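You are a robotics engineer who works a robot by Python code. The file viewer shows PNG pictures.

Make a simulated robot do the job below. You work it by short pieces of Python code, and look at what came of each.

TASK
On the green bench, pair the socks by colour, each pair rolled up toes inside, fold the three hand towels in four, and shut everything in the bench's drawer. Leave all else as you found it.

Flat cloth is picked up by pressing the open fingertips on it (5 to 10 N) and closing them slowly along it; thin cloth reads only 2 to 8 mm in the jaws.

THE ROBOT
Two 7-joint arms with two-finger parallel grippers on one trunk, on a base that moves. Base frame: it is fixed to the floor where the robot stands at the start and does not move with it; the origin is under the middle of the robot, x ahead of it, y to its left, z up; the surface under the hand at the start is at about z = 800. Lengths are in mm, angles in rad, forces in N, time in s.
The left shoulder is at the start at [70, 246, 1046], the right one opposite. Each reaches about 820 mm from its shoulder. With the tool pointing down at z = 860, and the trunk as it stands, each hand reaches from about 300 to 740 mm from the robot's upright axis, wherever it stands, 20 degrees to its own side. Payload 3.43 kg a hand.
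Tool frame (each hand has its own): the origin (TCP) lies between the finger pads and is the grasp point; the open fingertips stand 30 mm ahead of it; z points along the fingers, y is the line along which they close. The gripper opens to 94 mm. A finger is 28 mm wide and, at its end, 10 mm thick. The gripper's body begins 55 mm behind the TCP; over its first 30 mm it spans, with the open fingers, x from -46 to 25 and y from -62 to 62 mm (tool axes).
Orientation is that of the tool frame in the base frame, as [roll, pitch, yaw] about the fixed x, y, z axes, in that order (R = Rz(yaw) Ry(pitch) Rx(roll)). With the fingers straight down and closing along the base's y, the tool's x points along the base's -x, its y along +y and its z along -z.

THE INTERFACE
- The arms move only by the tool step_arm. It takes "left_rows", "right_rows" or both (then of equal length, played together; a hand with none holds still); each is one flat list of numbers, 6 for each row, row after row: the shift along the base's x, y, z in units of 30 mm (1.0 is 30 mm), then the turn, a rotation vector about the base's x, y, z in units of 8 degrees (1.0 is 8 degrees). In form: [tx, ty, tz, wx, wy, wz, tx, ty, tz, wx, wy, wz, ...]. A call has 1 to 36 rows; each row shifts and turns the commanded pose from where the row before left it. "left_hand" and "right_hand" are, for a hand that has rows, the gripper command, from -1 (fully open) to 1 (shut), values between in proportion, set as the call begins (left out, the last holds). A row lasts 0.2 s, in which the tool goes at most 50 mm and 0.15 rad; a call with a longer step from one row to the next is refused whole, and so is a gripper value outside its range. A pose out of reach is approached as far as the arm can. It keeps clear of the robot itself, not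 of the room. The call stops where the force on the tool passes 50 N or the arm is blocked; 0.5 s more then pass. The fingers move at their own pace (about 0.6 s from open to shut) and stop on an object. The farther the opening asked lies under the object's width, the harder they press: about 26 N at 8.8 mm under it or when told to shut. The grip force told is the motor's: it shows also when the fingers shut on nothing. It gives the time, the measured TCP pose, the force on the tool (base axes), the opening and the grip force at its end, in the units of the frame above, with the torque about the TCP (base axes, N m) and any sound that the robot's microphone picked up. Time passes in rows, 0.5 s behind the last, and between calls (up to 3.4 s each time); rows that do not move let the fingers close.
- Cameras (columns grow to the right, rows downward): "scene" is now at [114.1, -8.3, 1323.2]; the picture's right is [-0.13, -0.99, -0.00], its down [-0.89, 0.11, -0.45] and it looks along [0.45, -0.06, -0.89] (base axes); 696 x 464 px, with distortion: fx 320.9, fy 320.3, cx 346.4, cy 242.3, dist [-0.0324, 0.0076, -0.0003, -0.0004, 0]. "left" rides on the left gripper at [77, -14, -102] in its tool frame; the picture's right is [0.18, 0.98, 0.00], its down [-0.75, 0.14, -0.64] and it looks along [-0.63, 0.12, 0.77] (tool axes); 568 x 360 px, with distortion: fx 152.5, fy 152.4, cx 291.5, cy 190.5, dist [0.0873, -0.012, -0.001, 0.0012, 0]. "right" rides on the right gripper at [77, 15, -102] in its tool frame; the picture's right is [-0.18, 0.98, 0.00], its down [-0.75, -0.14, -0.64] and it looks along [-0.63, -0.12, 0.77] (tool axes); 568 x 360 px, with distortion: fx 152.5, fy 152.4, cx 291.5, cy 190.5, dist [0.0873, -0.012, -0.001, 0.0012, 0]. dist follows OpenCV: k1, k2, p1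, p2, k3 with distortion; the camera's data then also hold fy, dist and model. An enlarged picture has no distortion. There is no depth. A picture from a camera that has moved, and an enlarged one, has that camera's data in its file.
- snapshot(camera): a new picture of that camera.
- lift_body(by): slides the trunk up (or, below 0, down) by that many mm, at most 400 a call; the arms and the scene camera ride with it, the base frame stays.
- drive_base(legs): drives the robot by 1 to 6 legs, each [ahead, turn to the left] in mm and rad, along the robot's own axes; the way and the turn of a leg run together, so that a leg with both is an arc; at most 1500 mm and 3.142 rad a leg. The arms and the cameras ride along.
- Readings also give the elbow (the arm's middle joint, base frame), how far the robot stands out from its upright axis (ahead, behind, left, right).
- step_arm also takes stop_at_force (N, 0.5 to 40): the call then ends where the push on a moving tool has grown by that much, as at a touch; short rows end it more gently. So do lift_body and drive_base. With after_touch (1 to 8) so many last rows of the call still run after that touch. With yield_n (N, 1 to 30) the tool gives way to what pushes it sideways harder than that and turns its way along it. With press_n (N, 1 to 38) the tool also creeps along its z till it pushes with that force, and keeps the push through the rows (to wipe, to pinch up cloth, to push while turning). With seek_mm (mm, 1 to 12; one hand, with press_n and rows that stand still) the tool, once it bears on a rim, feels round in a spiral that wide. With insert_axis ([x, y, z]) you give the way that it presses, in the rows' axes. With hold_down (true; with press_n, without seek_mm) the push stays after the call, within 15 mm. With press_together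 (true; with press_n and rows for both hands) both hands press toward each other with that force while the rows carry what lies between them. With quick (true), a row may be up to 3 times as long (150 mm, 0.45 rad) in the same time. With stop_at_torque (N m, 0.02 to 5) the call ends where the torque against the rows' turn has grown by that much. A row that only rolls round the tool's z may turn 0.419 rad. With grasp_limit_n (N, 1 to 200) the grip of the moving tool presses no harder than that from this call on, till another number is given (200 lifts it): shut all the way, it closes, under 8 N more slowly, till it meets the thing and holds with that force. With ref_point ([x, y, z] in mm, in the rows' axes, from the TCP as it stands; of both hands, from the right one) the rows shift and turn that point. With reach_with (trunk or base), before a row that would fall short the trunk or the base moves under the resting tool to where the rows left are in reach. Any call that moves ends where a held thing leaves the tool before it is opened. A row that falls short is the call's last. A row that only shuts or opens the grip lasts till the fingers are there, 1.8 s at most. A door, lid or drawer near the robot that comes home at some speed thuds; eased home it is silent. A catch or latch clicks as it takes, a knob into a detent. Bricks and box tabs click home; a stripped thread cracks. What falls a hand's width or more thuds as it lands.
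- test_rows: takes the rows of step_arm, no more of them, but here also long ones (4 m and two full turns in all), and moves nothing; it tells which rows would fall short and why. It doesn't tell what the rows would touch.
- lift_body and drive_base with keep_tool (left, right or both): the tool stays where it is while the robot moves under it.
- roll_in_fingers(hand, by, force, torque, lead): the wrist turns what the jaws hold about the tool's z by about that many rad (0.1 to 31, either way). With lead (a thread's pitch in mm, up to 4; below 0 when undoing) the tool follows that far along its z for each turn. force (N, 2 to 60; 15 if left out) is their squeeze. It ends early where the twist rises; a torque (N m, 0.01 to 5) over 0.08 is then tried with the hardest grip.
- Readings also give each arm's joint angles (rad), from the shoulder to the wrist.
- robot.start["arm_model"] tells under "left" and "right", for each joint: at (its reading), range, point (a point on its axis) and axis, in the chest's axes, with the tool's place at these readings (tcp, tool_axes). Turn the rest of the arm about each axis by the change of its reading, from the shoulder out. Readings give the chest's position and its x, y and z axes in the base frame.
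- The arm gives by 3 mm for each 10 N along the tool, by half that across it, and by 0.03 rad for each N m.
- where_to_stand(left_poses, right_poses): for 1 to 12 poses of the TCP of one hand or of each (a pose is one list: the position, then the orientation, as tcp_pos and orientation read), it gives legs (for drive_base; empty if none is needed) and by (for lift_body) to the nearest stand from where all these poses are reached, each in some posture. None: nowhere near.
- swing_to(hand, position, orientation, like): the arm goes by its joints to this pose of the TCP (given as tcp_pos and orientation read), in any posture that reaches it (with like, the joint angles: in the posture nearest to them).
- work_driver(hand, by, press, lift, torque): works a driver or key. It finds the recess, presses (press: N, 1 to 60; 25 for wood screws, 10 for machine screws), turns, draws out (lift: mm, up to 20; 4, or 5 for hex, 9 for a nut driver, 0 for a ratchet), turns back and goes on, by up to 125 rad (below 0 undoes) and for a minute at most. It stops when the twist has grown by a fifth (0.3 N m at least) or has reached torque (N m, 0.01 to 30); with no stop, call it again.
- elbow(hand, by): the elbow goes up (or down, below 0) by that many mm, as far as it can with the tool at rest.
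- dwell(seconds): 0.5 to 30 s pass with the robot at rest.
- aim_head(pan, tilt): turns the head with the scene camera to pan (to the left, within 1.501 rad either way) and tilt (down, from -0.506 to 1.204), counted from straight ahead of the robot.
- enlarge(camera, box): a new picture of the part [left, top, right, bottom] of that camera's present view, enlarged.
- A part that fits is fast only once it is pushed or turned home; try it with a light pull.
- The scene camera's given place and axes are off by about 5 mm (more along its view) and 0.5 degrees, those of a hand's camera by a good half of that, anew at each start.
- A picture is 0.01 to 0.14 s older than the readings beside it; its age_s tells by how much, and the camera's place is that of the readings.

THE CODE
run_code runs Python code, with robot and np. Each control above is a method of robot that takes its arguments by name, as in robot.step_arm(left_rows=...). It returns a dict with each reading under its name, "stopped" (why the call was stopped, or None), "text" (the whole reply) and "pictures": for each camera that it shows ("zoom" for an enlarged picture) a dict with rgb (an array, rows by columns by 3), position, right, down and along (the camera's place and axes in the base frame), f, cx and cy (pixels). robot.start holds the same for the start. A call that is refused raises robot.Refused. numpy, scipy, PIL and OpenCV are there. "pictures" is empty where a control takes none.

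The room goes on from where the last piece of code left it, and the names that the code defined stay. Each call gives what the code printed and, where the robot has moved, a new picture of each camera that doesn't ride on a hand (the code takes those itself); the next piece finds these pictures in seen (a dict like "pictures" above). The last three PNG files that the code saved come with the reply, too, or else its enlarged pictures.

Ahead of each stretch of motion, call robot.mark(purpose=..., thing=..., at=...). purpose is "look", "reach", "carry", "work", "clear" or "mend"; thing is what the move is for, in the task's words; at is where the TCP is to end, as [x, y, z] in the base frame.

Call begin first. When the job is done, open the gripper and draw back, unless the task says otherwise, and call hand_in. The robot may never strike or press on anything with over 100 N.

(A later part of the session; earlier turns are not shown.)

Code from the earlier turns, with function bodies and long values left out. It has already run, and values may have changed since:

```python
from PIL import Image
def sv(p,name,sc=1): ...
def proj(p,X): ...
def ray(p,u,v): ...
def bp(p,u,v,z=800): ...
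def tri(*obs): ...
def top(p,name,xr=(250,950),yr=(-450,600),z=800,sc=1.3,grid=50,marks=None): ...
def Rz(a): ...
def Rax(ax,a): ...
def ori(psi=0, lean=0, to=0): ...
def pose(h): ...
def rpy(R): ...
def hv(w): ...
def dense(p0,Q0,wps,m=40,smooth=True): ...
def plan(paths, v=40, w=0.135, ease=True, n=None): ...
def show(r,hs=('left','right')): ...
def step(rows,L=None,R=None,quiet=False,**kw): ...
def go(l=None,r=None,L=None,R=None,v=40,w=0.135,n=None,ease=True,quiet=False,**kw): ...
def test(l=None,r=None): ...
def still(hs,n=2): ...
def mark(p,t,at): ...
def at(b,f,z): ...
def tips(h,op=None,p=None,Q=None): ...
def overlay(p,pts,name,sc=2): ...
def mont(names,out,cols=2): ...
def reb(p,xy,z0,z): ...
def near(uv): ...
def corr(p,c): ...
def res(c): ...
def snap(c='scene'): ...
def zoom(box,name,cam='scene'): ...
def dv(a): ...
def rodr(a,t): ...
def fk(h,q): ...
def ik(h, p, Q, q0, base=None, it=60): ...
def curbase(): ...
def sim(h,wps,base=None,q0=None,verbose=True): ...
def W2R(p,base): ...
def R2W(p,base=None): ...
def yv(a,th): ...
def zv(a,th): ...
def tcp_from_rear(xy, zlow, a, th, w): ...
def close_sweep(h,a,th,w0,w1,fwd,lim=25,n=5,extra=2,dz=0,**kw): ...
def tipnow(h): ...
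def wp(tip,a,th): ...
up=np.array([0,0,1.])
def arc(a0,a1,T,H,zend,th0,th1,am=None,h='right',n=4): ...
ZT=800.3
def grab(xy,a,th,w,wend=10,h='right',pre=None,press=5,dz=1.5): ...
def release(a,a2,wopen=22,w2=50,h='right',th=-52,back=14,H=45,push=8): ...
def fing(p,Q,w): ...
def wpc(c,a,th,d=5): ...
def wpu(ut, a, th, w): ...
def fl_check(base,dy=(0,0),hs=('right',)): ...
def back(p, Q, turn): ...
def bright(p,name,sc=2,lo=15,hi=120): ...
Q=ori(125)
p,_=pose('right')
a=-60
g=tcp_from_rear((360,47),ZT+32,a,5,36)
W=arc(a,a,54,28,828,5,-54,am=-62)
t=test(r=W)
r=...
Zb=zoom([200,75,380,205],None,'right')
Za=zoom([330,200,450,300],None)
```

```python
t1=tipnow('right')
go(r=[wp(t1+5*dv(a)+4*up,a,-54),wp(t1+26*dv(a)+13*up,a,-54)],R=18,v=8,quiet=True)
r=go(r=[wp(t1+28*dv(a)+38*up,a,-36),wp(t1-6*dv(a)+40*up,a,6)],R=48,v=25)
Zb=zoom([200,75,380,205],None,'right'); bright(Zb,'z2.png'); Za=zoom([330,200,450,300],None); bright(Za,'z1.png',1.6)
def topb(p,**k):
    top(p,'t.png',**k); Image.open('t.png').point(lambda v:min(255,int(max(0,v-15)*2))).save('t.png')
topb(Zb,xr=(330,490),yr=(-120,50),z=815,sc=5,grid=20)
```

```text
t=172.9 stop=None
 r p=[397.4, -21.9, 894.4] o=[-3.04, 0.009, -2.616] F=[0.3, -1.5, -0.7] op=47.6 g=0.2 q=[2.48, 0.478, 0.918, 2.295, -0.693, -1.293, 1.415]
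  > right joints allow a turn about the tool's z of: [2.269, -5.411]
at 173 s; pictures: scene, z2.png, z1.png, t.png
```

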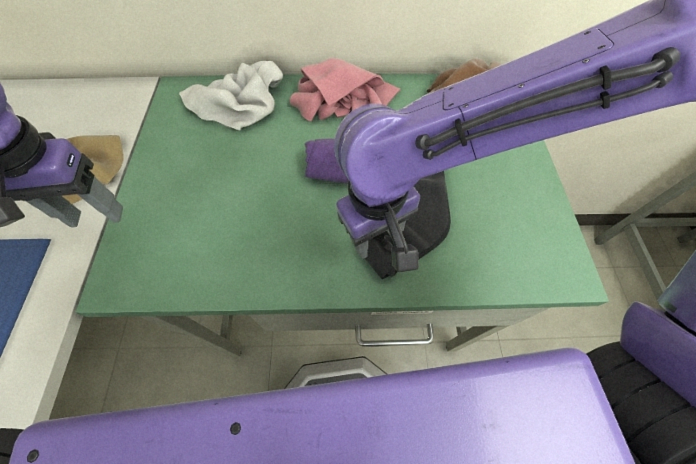

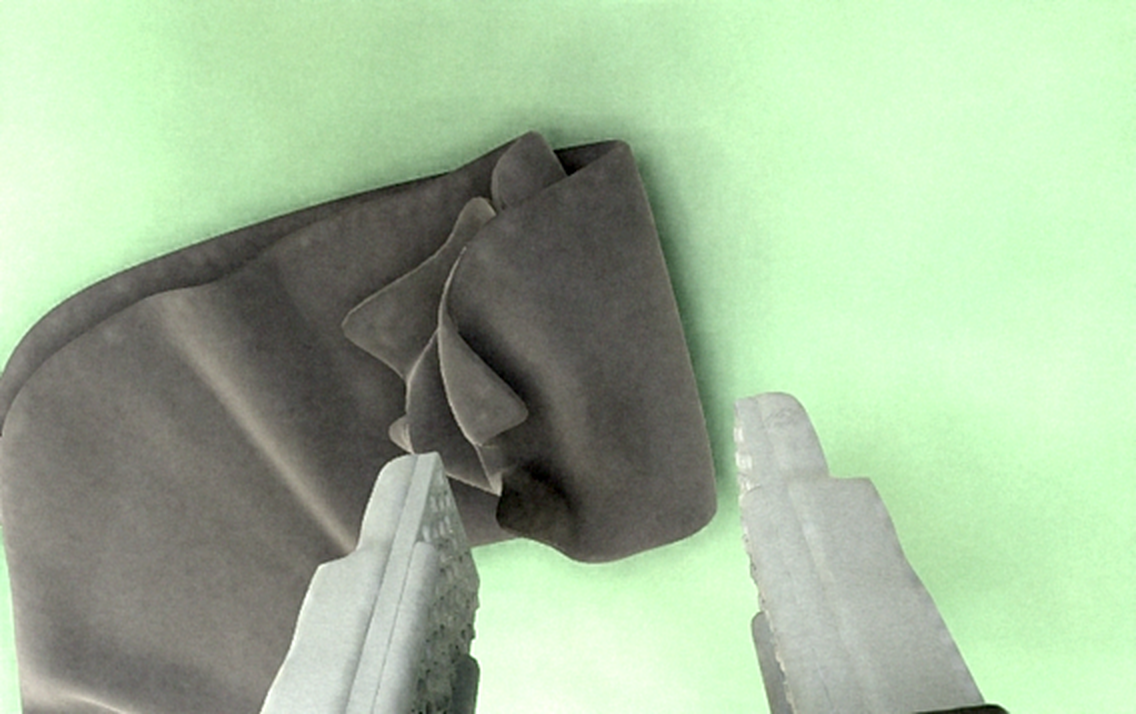

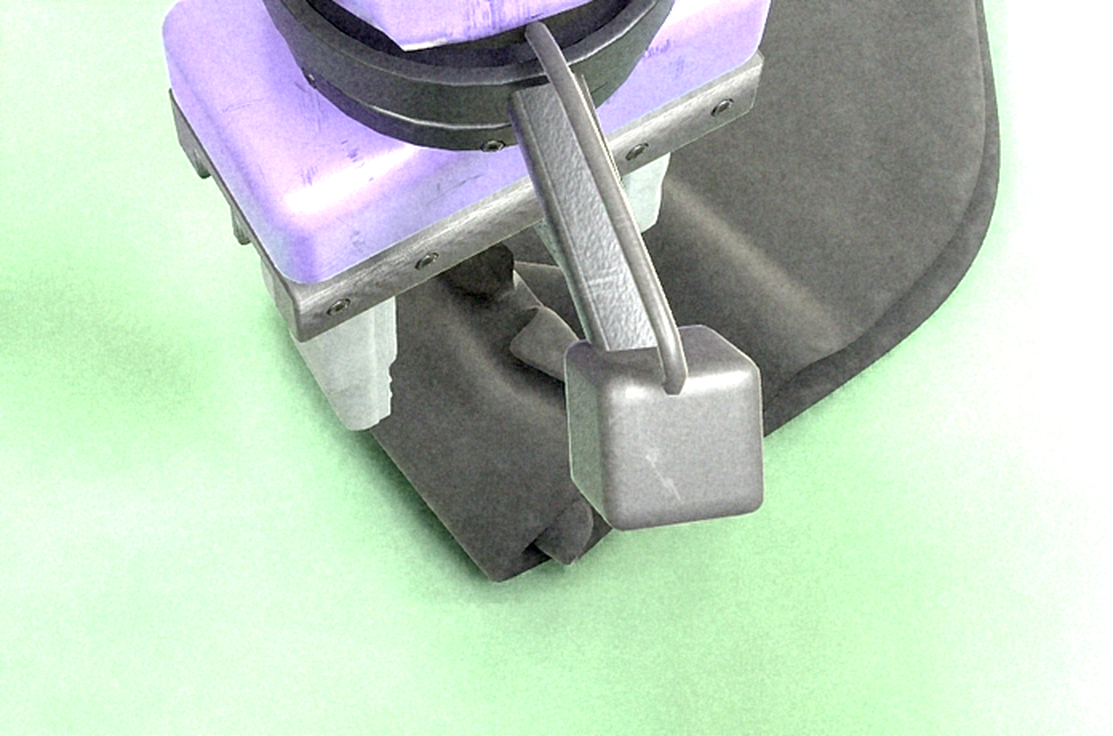

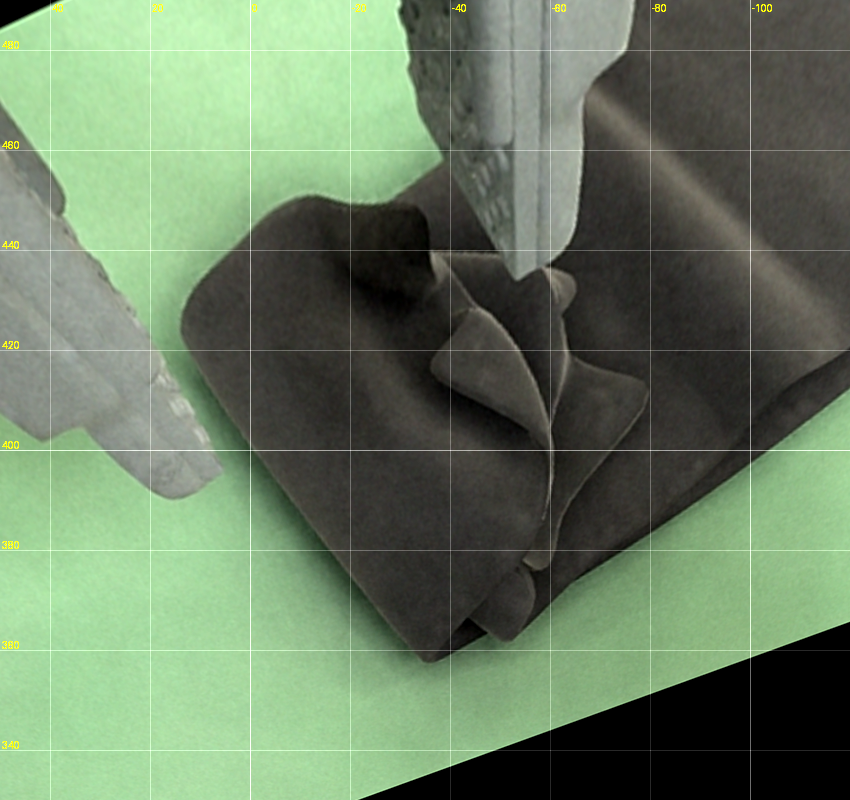

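```python
a=-54
mark('work','black socks, roll',[408,-33,835])
g=tcp_from_rear((388,-6),ZT+32,a,6,48)
r=grab((388,-6),a,6,48,wend=10,dz=0.5,press=6,pre=[(g,ori(a+90,6,a))])
Zb=zoom([200,75,380,205],None,'right'); bright(Zb,'z2.png'); Za=zoom([330,200,450,300],None); bright(Za,'z1.png',1.6)
```

```text
low 803.5 [0.3, -2.3, 5.0] [0.11, 0.01, -0.02]
t=176.1 stop=None
 r p=[409.3, -35.1, 837.5] o=[-3.046, 0.002, -2.511] F=[-2.6, 3.6, 9.7] op=7.2 g=25.9 q=[2.349, 0.48, 0.819, 2.302, -0.93, -1.178, 1.328]
  > right joints allow a turn about the tool's z of: [2.793, -5.236]
at 176 s; pictures: scene, z2.png, z1.png
```

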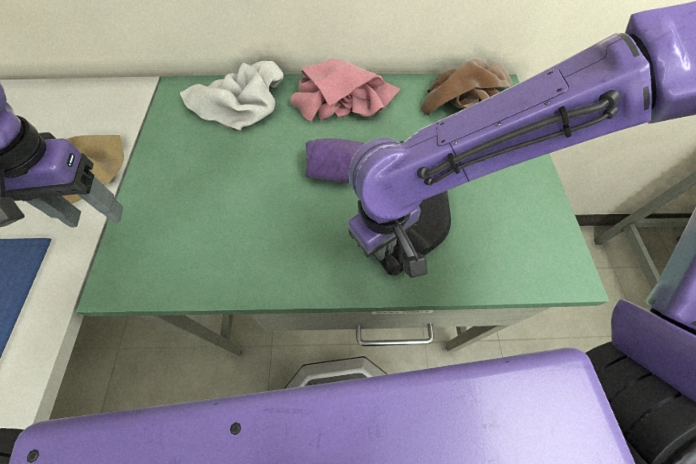

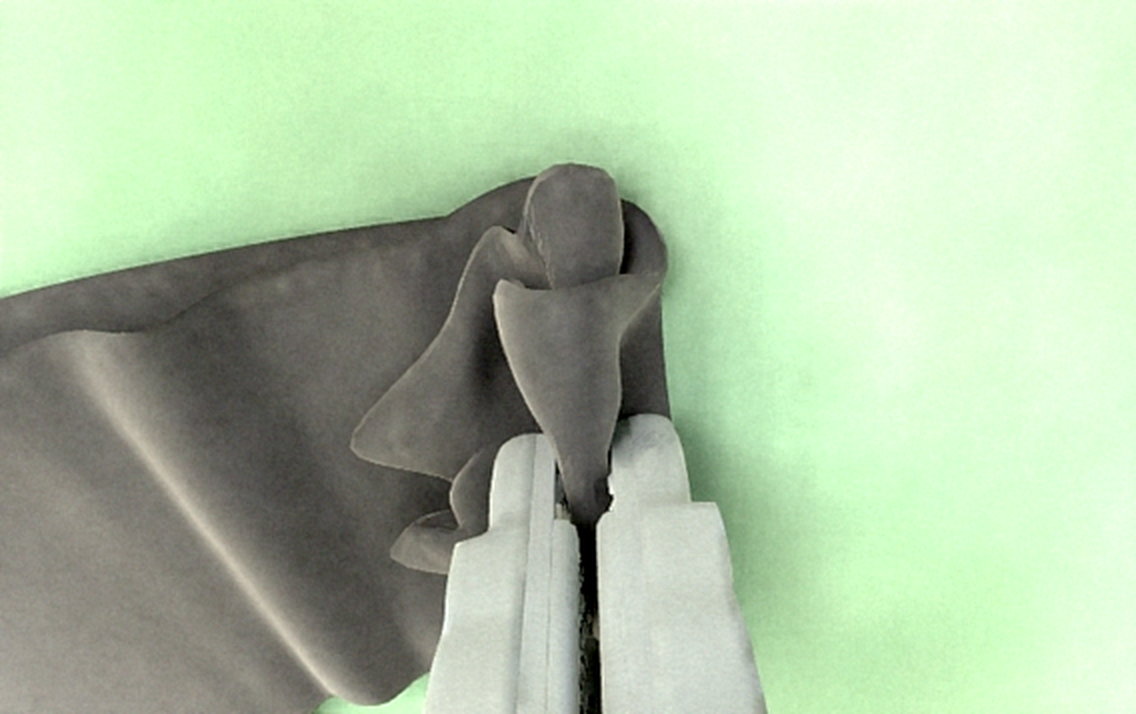

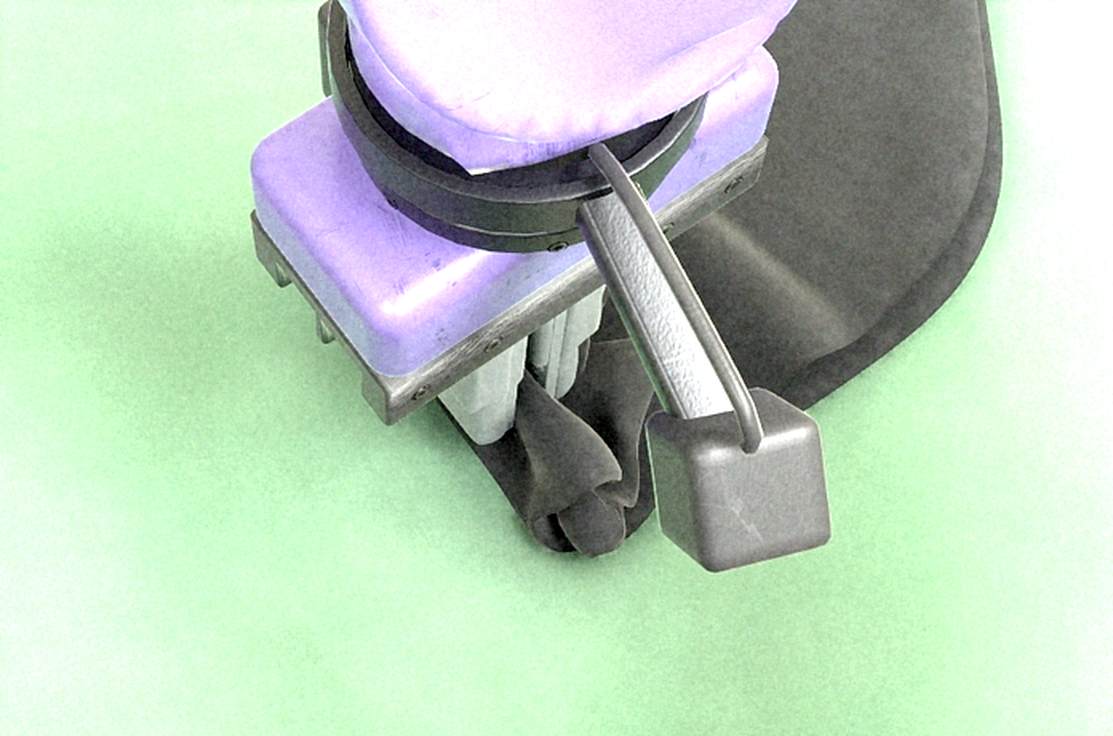

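```python
W=arc(-54,-38,62,32,829,6,-54,am=-48)
t=test(r=W)
if 'every row' in t['text']:
    mark('work','black socks, roll',W[-1][0])
    r=go(r=W,v=20,w=0.13)
Zb=zoom([200,75,380,205],None,'right'); bright(Zb,'z2.png'); Za=zoom([355,180,475,280],None); bright(Za,'z1.png',1.6)
```

```text
every row is in reach
t=178.7 stop=None
 r p=[473.2, -100.8, 843.0] o=[2.21, -0.002, -2.234] F=[0.7, -2.0, 0.5] op=6.8 g=26.4 q=[1.89, 0.979, 0.918, 1.759, -0.01, -1.625, 0.133]
  > right joints allow a turn about the tool's z of: [3.665, -3.491]
at 179 s; pictures: scene, z2.png, z1.png
```

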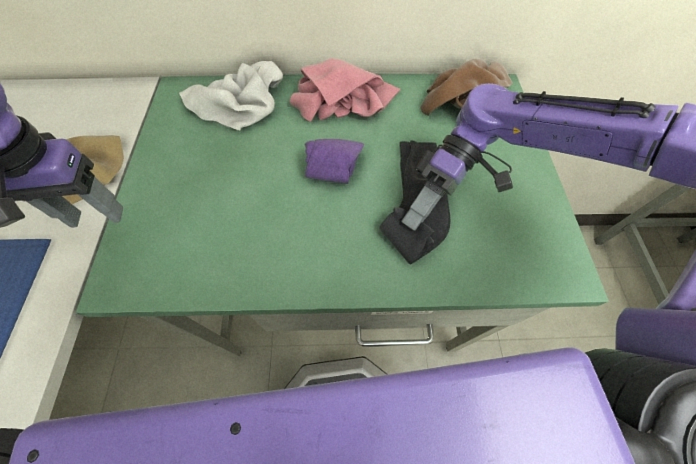

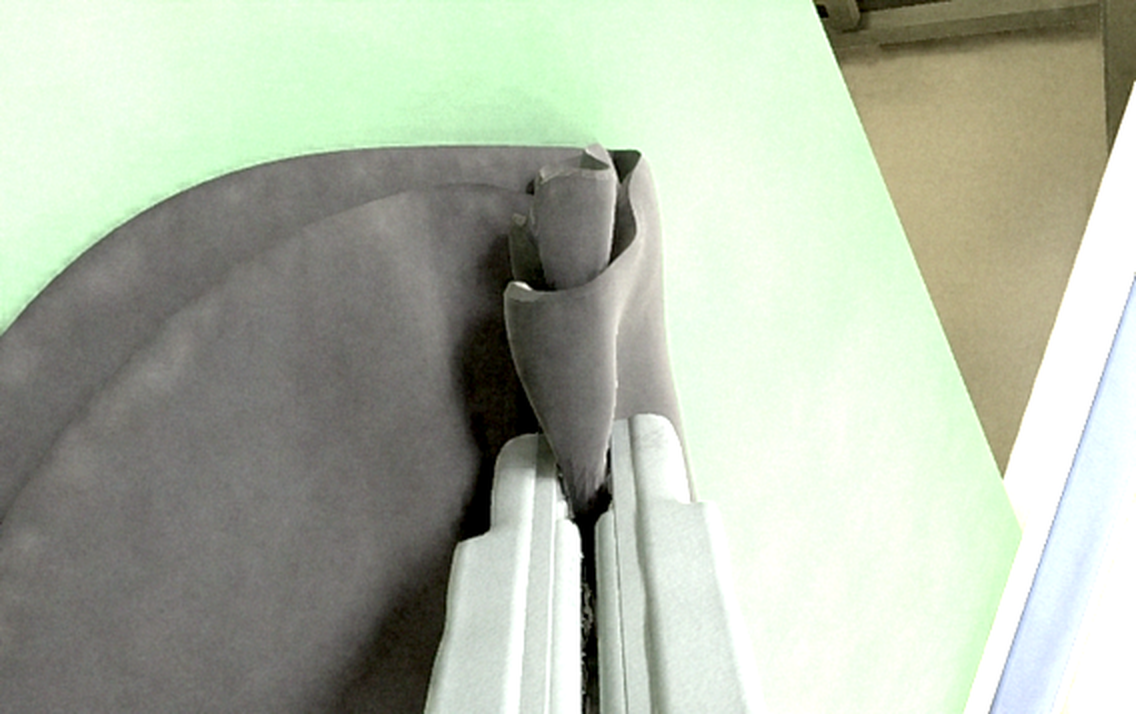

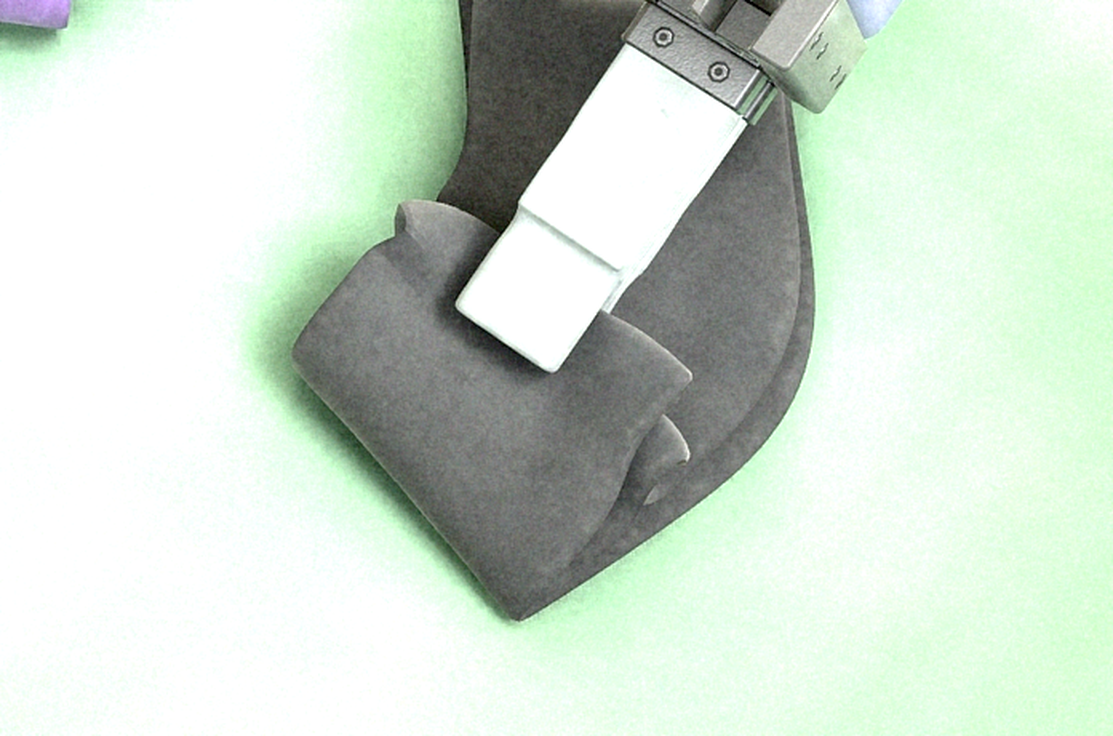

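```python
def rel2(a,a2,th,wopen=20,w2=56,back=10,H=42,push=5,th2=8):
    t1=tipnow('right')
    if push: go(r=[wp(t1+push*dv(a)-2*up,a,th)],n=1,quiet=True); t1=tipnow('right')
    go(r=[wp(t1+5*dv(a)+4*up,a,th),wp(t1+26*dv(a)+14*up,a,th)],R=wopen,v=8,quiet=True)
    return go(r=[wp(t1+28*dv(a)+40*up,a,th*.67),wp(t1-back*dv(a)+H*up,a2,th2)],R=w2,v=25)
r=rel2(-38,-45,-54,back=16)
Zb=zoom([190,70,380,205],None,'right'); bright(Zb,'z2.png'); Za=zoom([355,180,475,280],None); bright(Za,'z1.png',1.6)
topb(Zb,xr=(360,540),yr=(-180,10),z=818,sc=5,grid=20)
```

```text
t=183.2 stop=None
 r p=[442.5, -78.1, 894.2] o=[-2.995, 0.003, -2.358] F=[0.6, -2.2, -1.0] op=55.8 g=0.0 q=[2.436, 0.716, 0.855, 2.306, -0.831, -1.452, 1.112]
  > right joints allow a turn about the tool's z of: [2.793, -4.887]
at 183 s; pictures: scene, z2.png, z1.png, t.png
```

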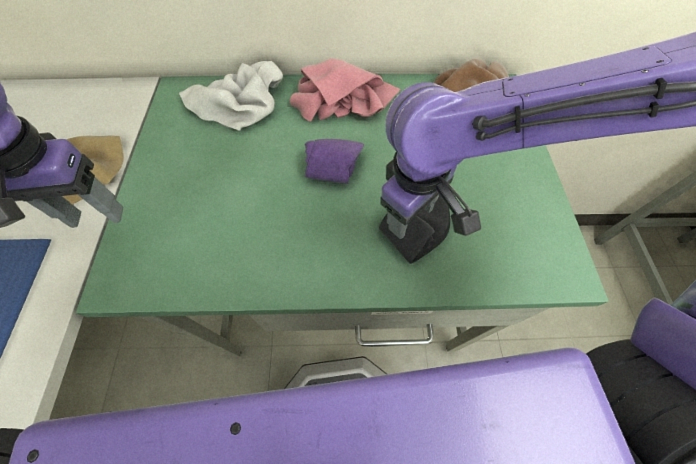

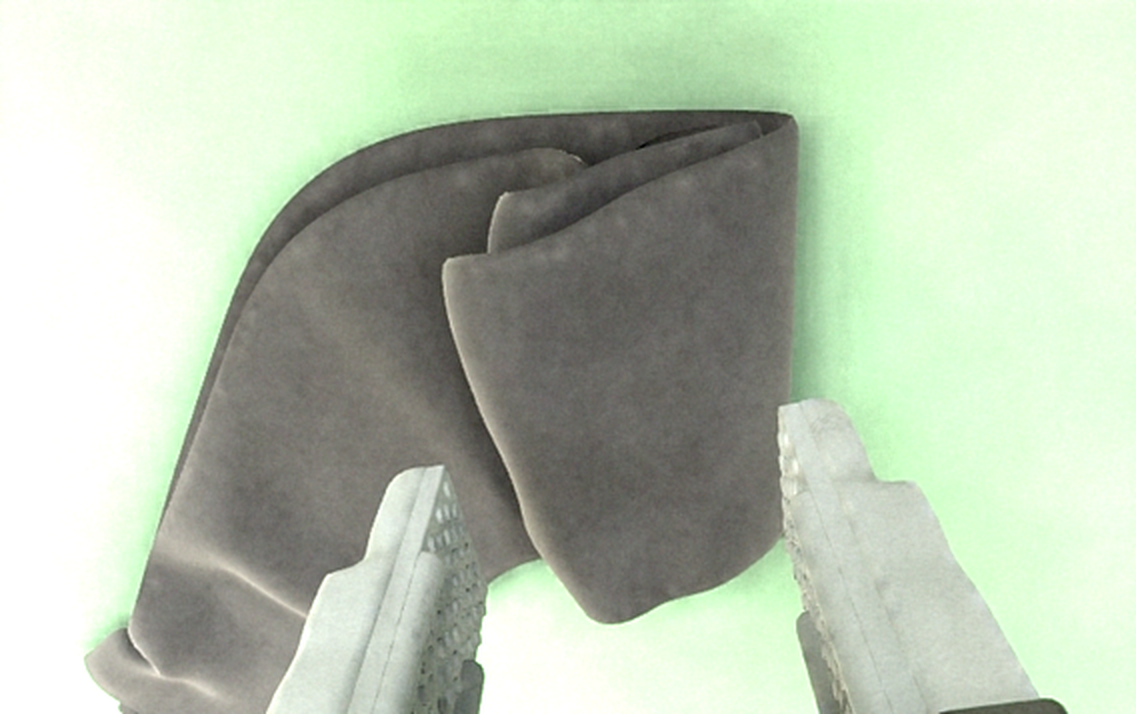

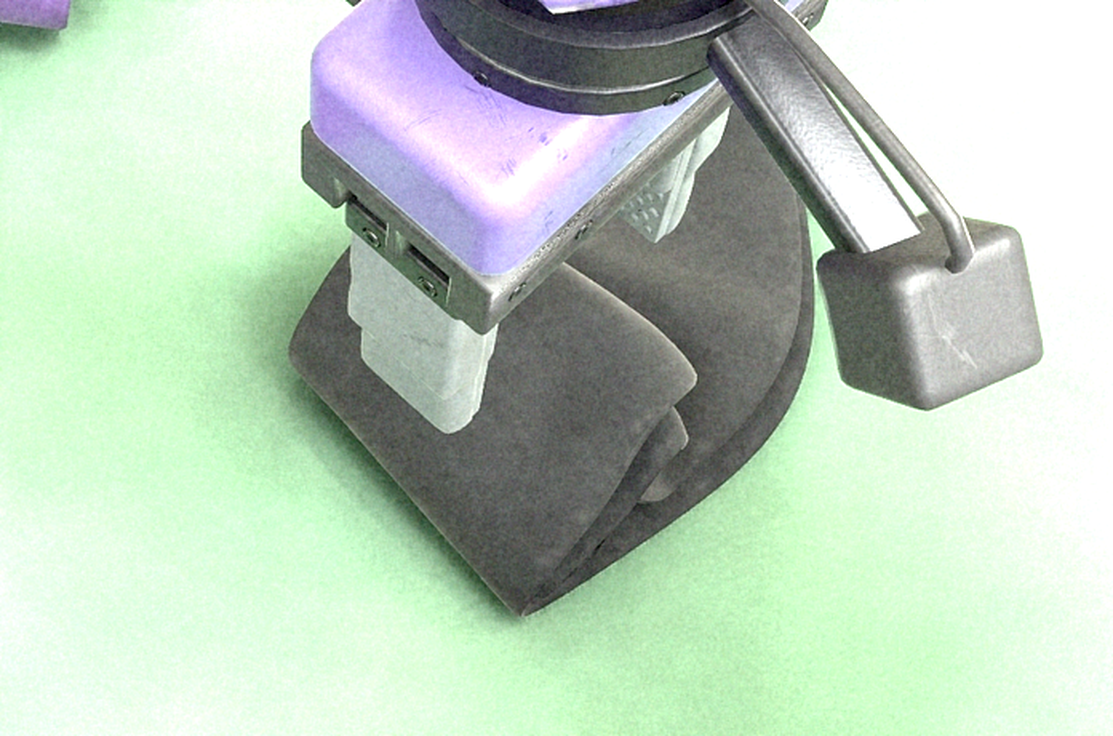

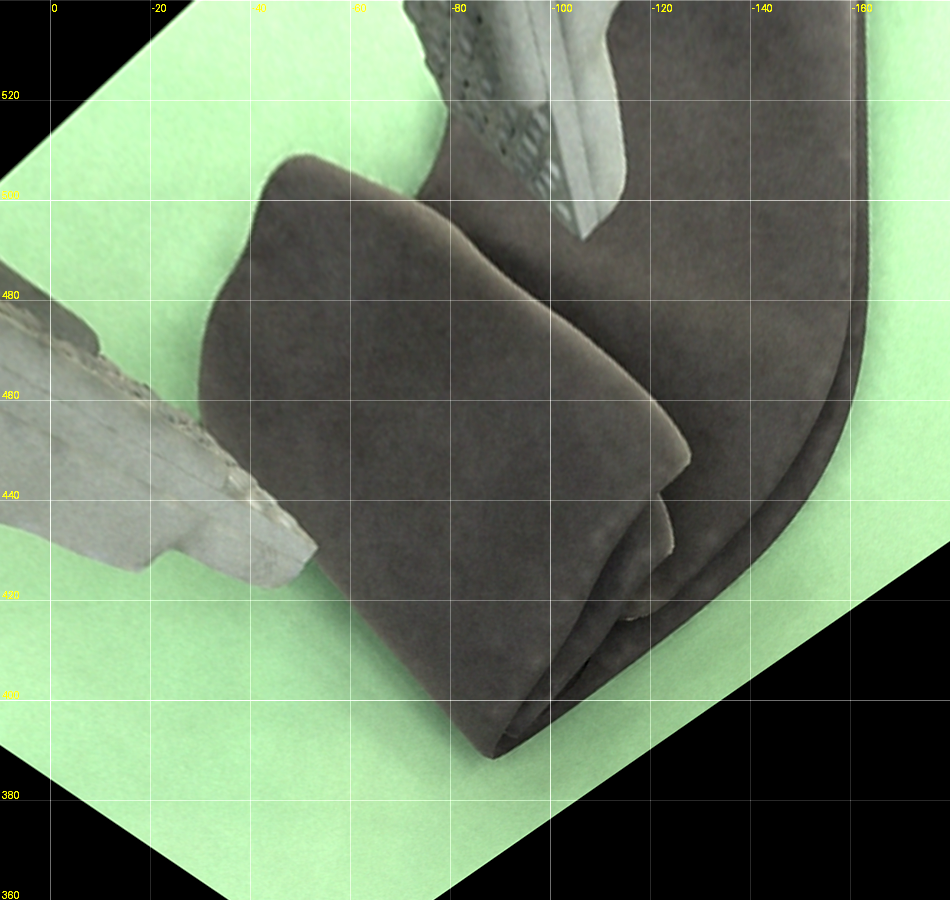

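```python
a=-48
mark('work','black socks, roll',[442,-82,837])
g=tcp_from_rear((418,-56),ZT+36,a,11,48)
r=grab((418,-56),a,11,48,wend=10,dz=0,press=7,pre=[(g,ori(a+90,11,a))])
bright(zoom([200,75,380,205],None,'right'),'r0.png')
W=arc(a,-6,76,33,833,11,-52,am=-25)
t=test(r=W)
if 'every row' in t['text'] and r['right_opening']>6.3:
    mark('work','black socks, roll',W[-1][0])
    r=go(r=W,v=20,w=0.13)
Zb=zoom([200,75,380,205],None,'right'); bright(Zb,'z2.png'); Za=zoom([365,155,485,265],None); bright(Za,'z1.png',1.6)
```

```text
low 800.8 [0.4, -1.6, 4.1] [0.2, -0.03, 0.0]
t=186.9 stop=None
 r p=[441.1, -79.6, 837.4] o=[-2.958, 0.002, -2.407] F=[-3.9, 5.1, 13.5] op=9.6 g=26.4 q=[2.327, 0.639, 0.775, 2.314, -1.044, -1.328, 1.225]
  > right joints allow a turn about the tool's z of: [2.967, -4.538]
every row is in reach
t=189.8 stop=None
 r p=[540.0, -121.2, 845.6] o=[2.239, -0.007, -1.675] F=[1.1, -2.8, 0.1] op=8.8 g=24.4 q=[1.827, 0.565, 0.873, 1.244, 0.29, -2.293, -0.009]
  > right joints allow a turn about the tool's z of: [3.665, -3.665]
at 190 s; pictures: scene, r0.png, z2.png, z1.png
```

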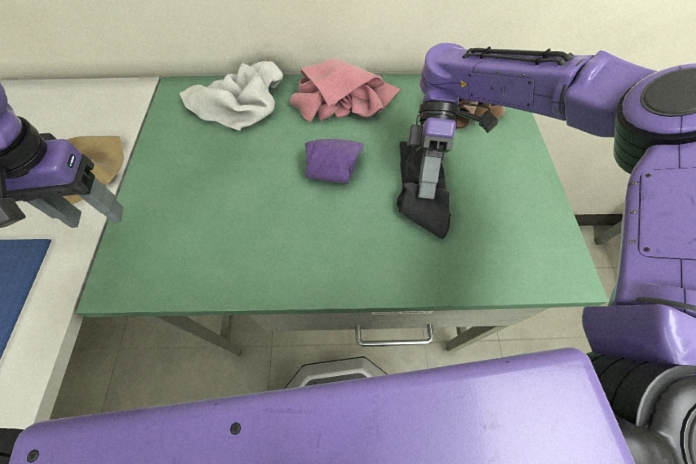

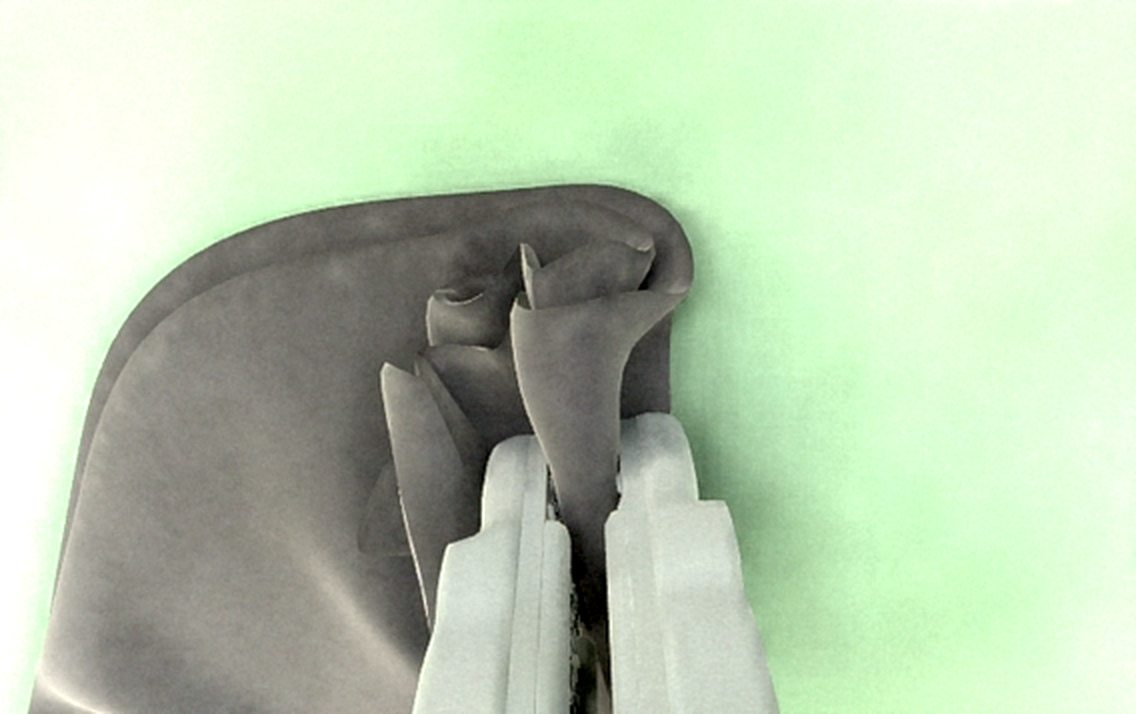

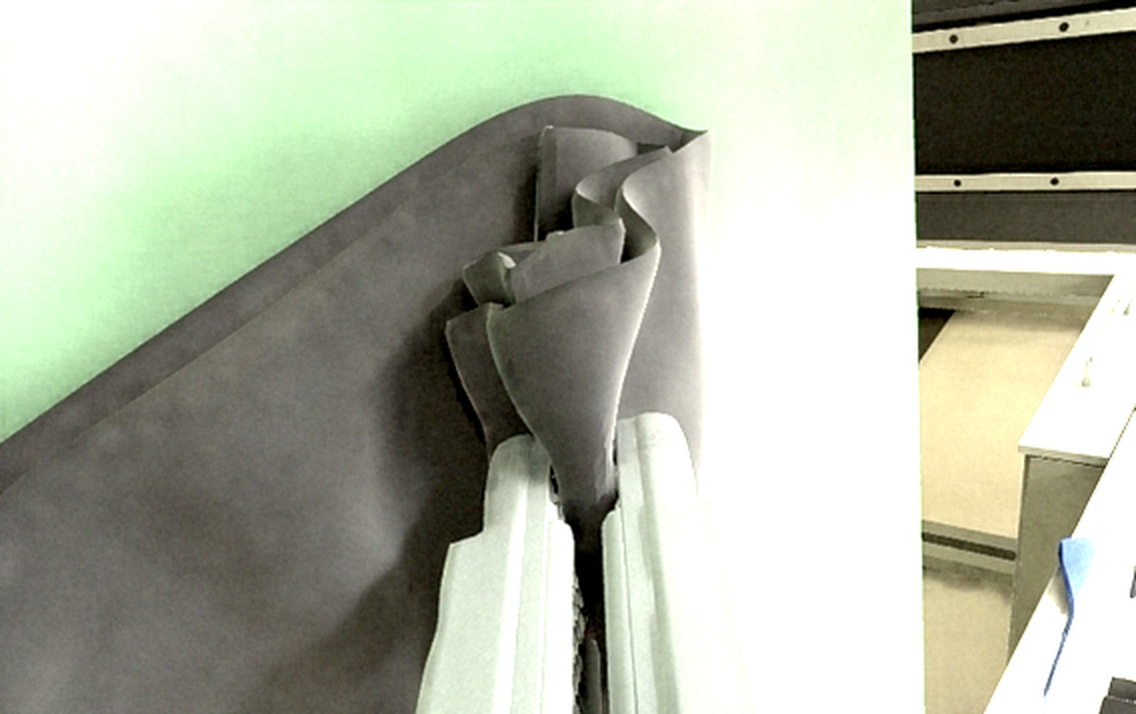

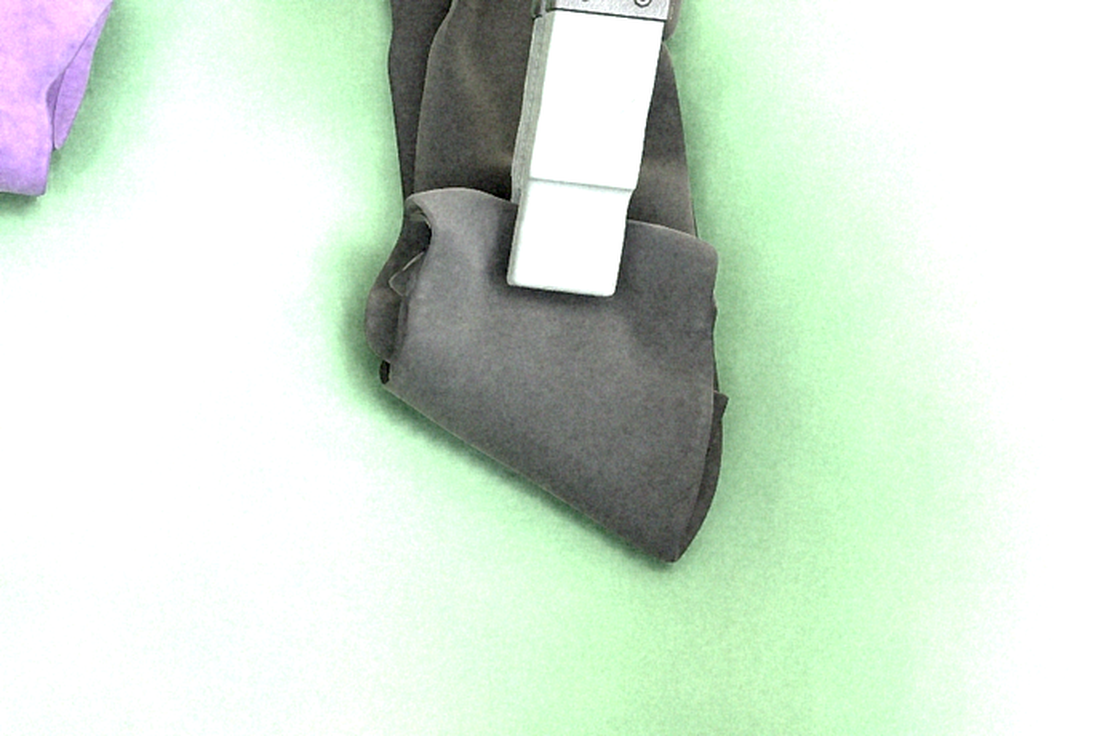

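```python
r=rel2(-6,-18,-52,wopen=22,w2=60,back=22,H=42,push=11,th2=10)
Zb=zoom([170,70,380,215],None,'right'); bright(Zb,'z2.png'); Za=zoom([365,155,485,265],None); bright(Za,'z1.png',1.6)
topb(Zb,xr=(420,620),yr=(-200,-30),z=822,sc=5,grid=20)
```

```text
t=195.3 stop=None
 r p=[499.2, -117.2, 896.3] o=[-2.969, 0.004, -1.885] F=[0.5, -3.8, -1.9] op=60.0 g=0.0 q=[2.316, 0.948, 0.909, 2.231, -0.97, -1.566, 0.522]
  > right joints allow a turn about the tool's z of: [4.014, -3.665]
at 195 s; pictures: scene, z2.png, z1.png, t.png
```

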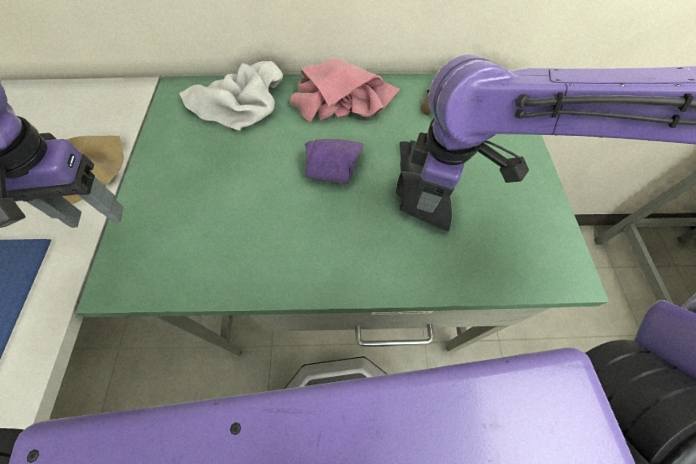

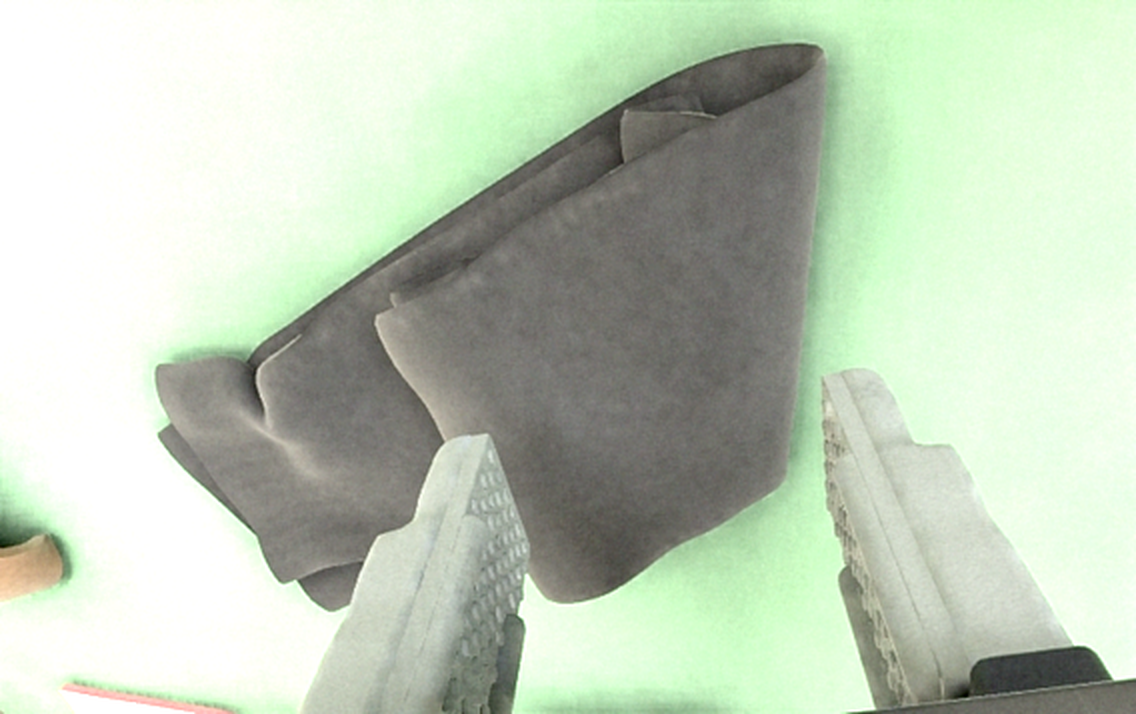

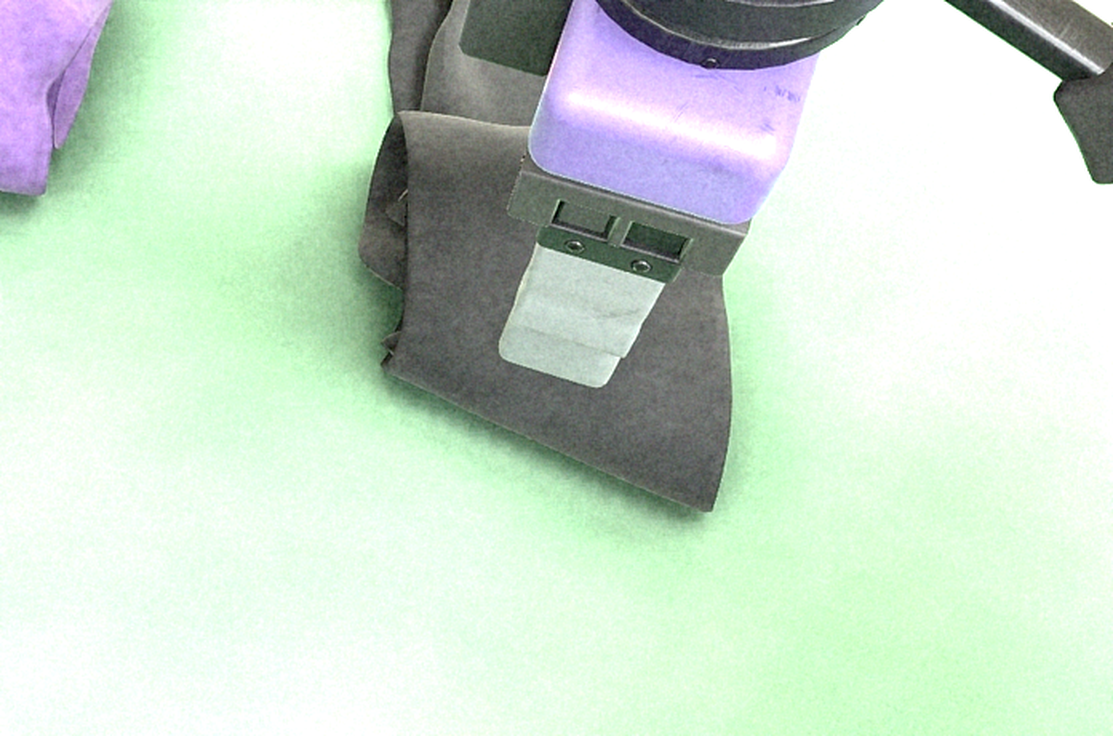

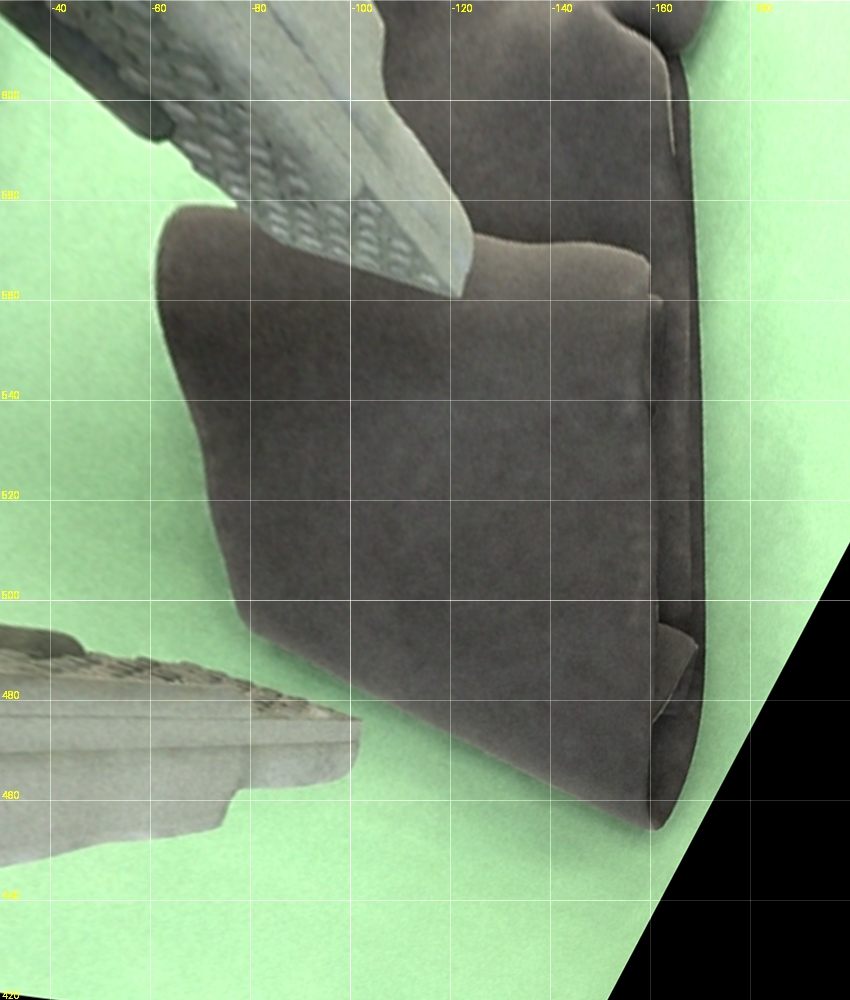

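```python
a=-8
mark('work','black socks, roll',[535,-118,840])
g=tcp_from_rear((499,-112),805.5,a,9,48)
r=go(r=[(g+[0,0,32],ori(a+90,9,a)),(g,ori(a+90,9,a))],R=48,v=20)
r=step(still(('right',),3),press_n=3)
r=close_sweep('right',a,9,48,10,17,n=3,extra=3,dz=2.5)
Zb=zoom([200,75,380,205],None,'right'); bright(Zb,'z2.png'); Za=zoom([365,155,485,265],None); bright(Za,'z1.png',1.6)
```

```text
t=196.8 stop=None
 r p=[517.8, -114.6, 842.9] o=[-2.983, -0.003, -1.712] F=[1.6, -5.6, 6.1] op=47.9 g=0.1 q=[2.159, 0.922, 0.888, 2.164, -1.141, -1.429, 0.298]
  > right joints allow a turn about the tool's z of: [4.363, -3.316]
t=197.9 stop=None
 r p=[518.2, -114.6, 843.8] o=[-2.983, -0.003, -1.712] F=[0.9, -5.4, 3.1] op=47.9 g=0.3 q=[2.162, 0.922, 0.888, 2.162, -1.136, -1.431, 0.298]
  > right joints allow a turn about the tool's z of: [4.189, -3.316]
t=199.4 stop=None
 r p=[534.1, -116.5, 844.0] o=[-2.983, -0.005, -1.711] F=[-1.6, -5.2, 6.1] op=8.8 g=25.2 q=[2.15, 0.904, 0.89, 2.103, -1.124, -1.422, 0.248]
  > right joints allow a turn about the tool's z of: [4.189, -3.316]
at 199 s; pictures: scene, z2.png, z1.png
```

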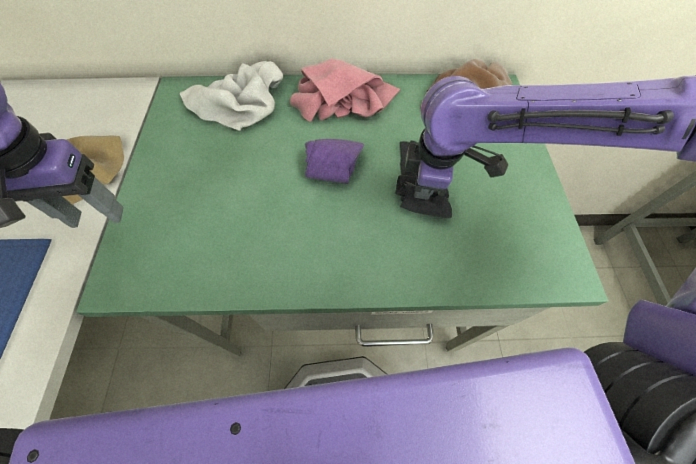

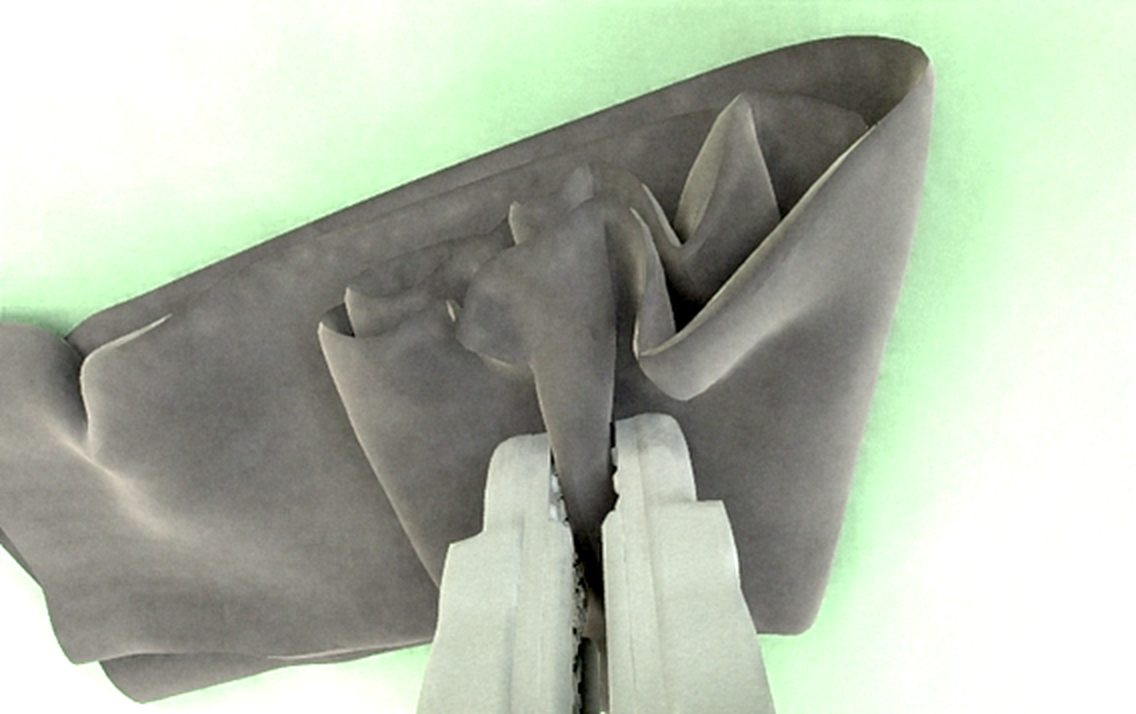

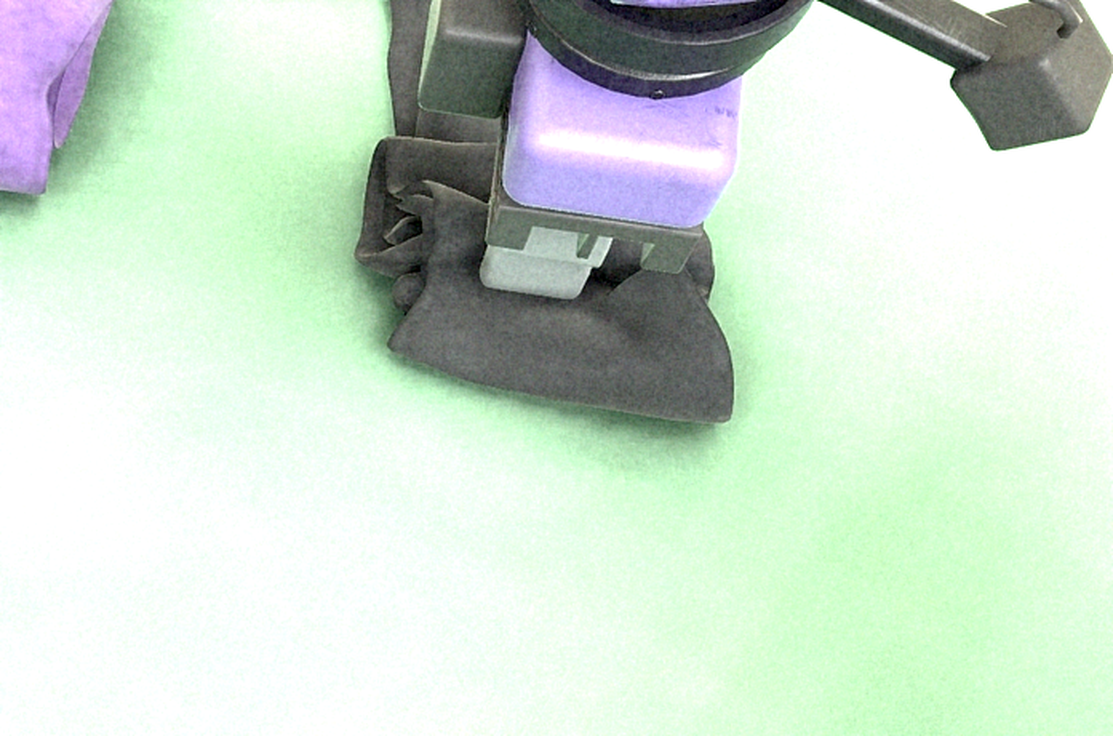

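```python
t0=tipnow('right'); print(t0)
W=[wp([530,-117,838],-6,-4),wp([505,-116,853],-4,-22),wp([492,-116,852],-3,-35)]
t=test(r=W)
if 'every row' in t['text']:
    r=go(r=W,v=16,w=0.12)
Zb=zoom([190,75,380,205],None,'right'); bright(Zb,'z2.png'); Za=zoom([365,155,485,265],None); bright(Za,'z1.png',1.6)
```

```text
[ 538.77067179 -117.30875488  814.37685465]
every row is in reach
t=201.6 stop=None
 r p=[509.7, -117.5, 874.2] o=[2.529, 0.002, -1.625] F=[1.3, -3.7, -1.0] op=8.0 g=23.6 q=[2.044, 0.731, 0.894, 1.642, -0.103, -1.951, -0.061]
  > right joints allow a turn about the tool's z of: [4.014, -3.84]
at 202 s; pictures: scene, z2.png, z1.png
```

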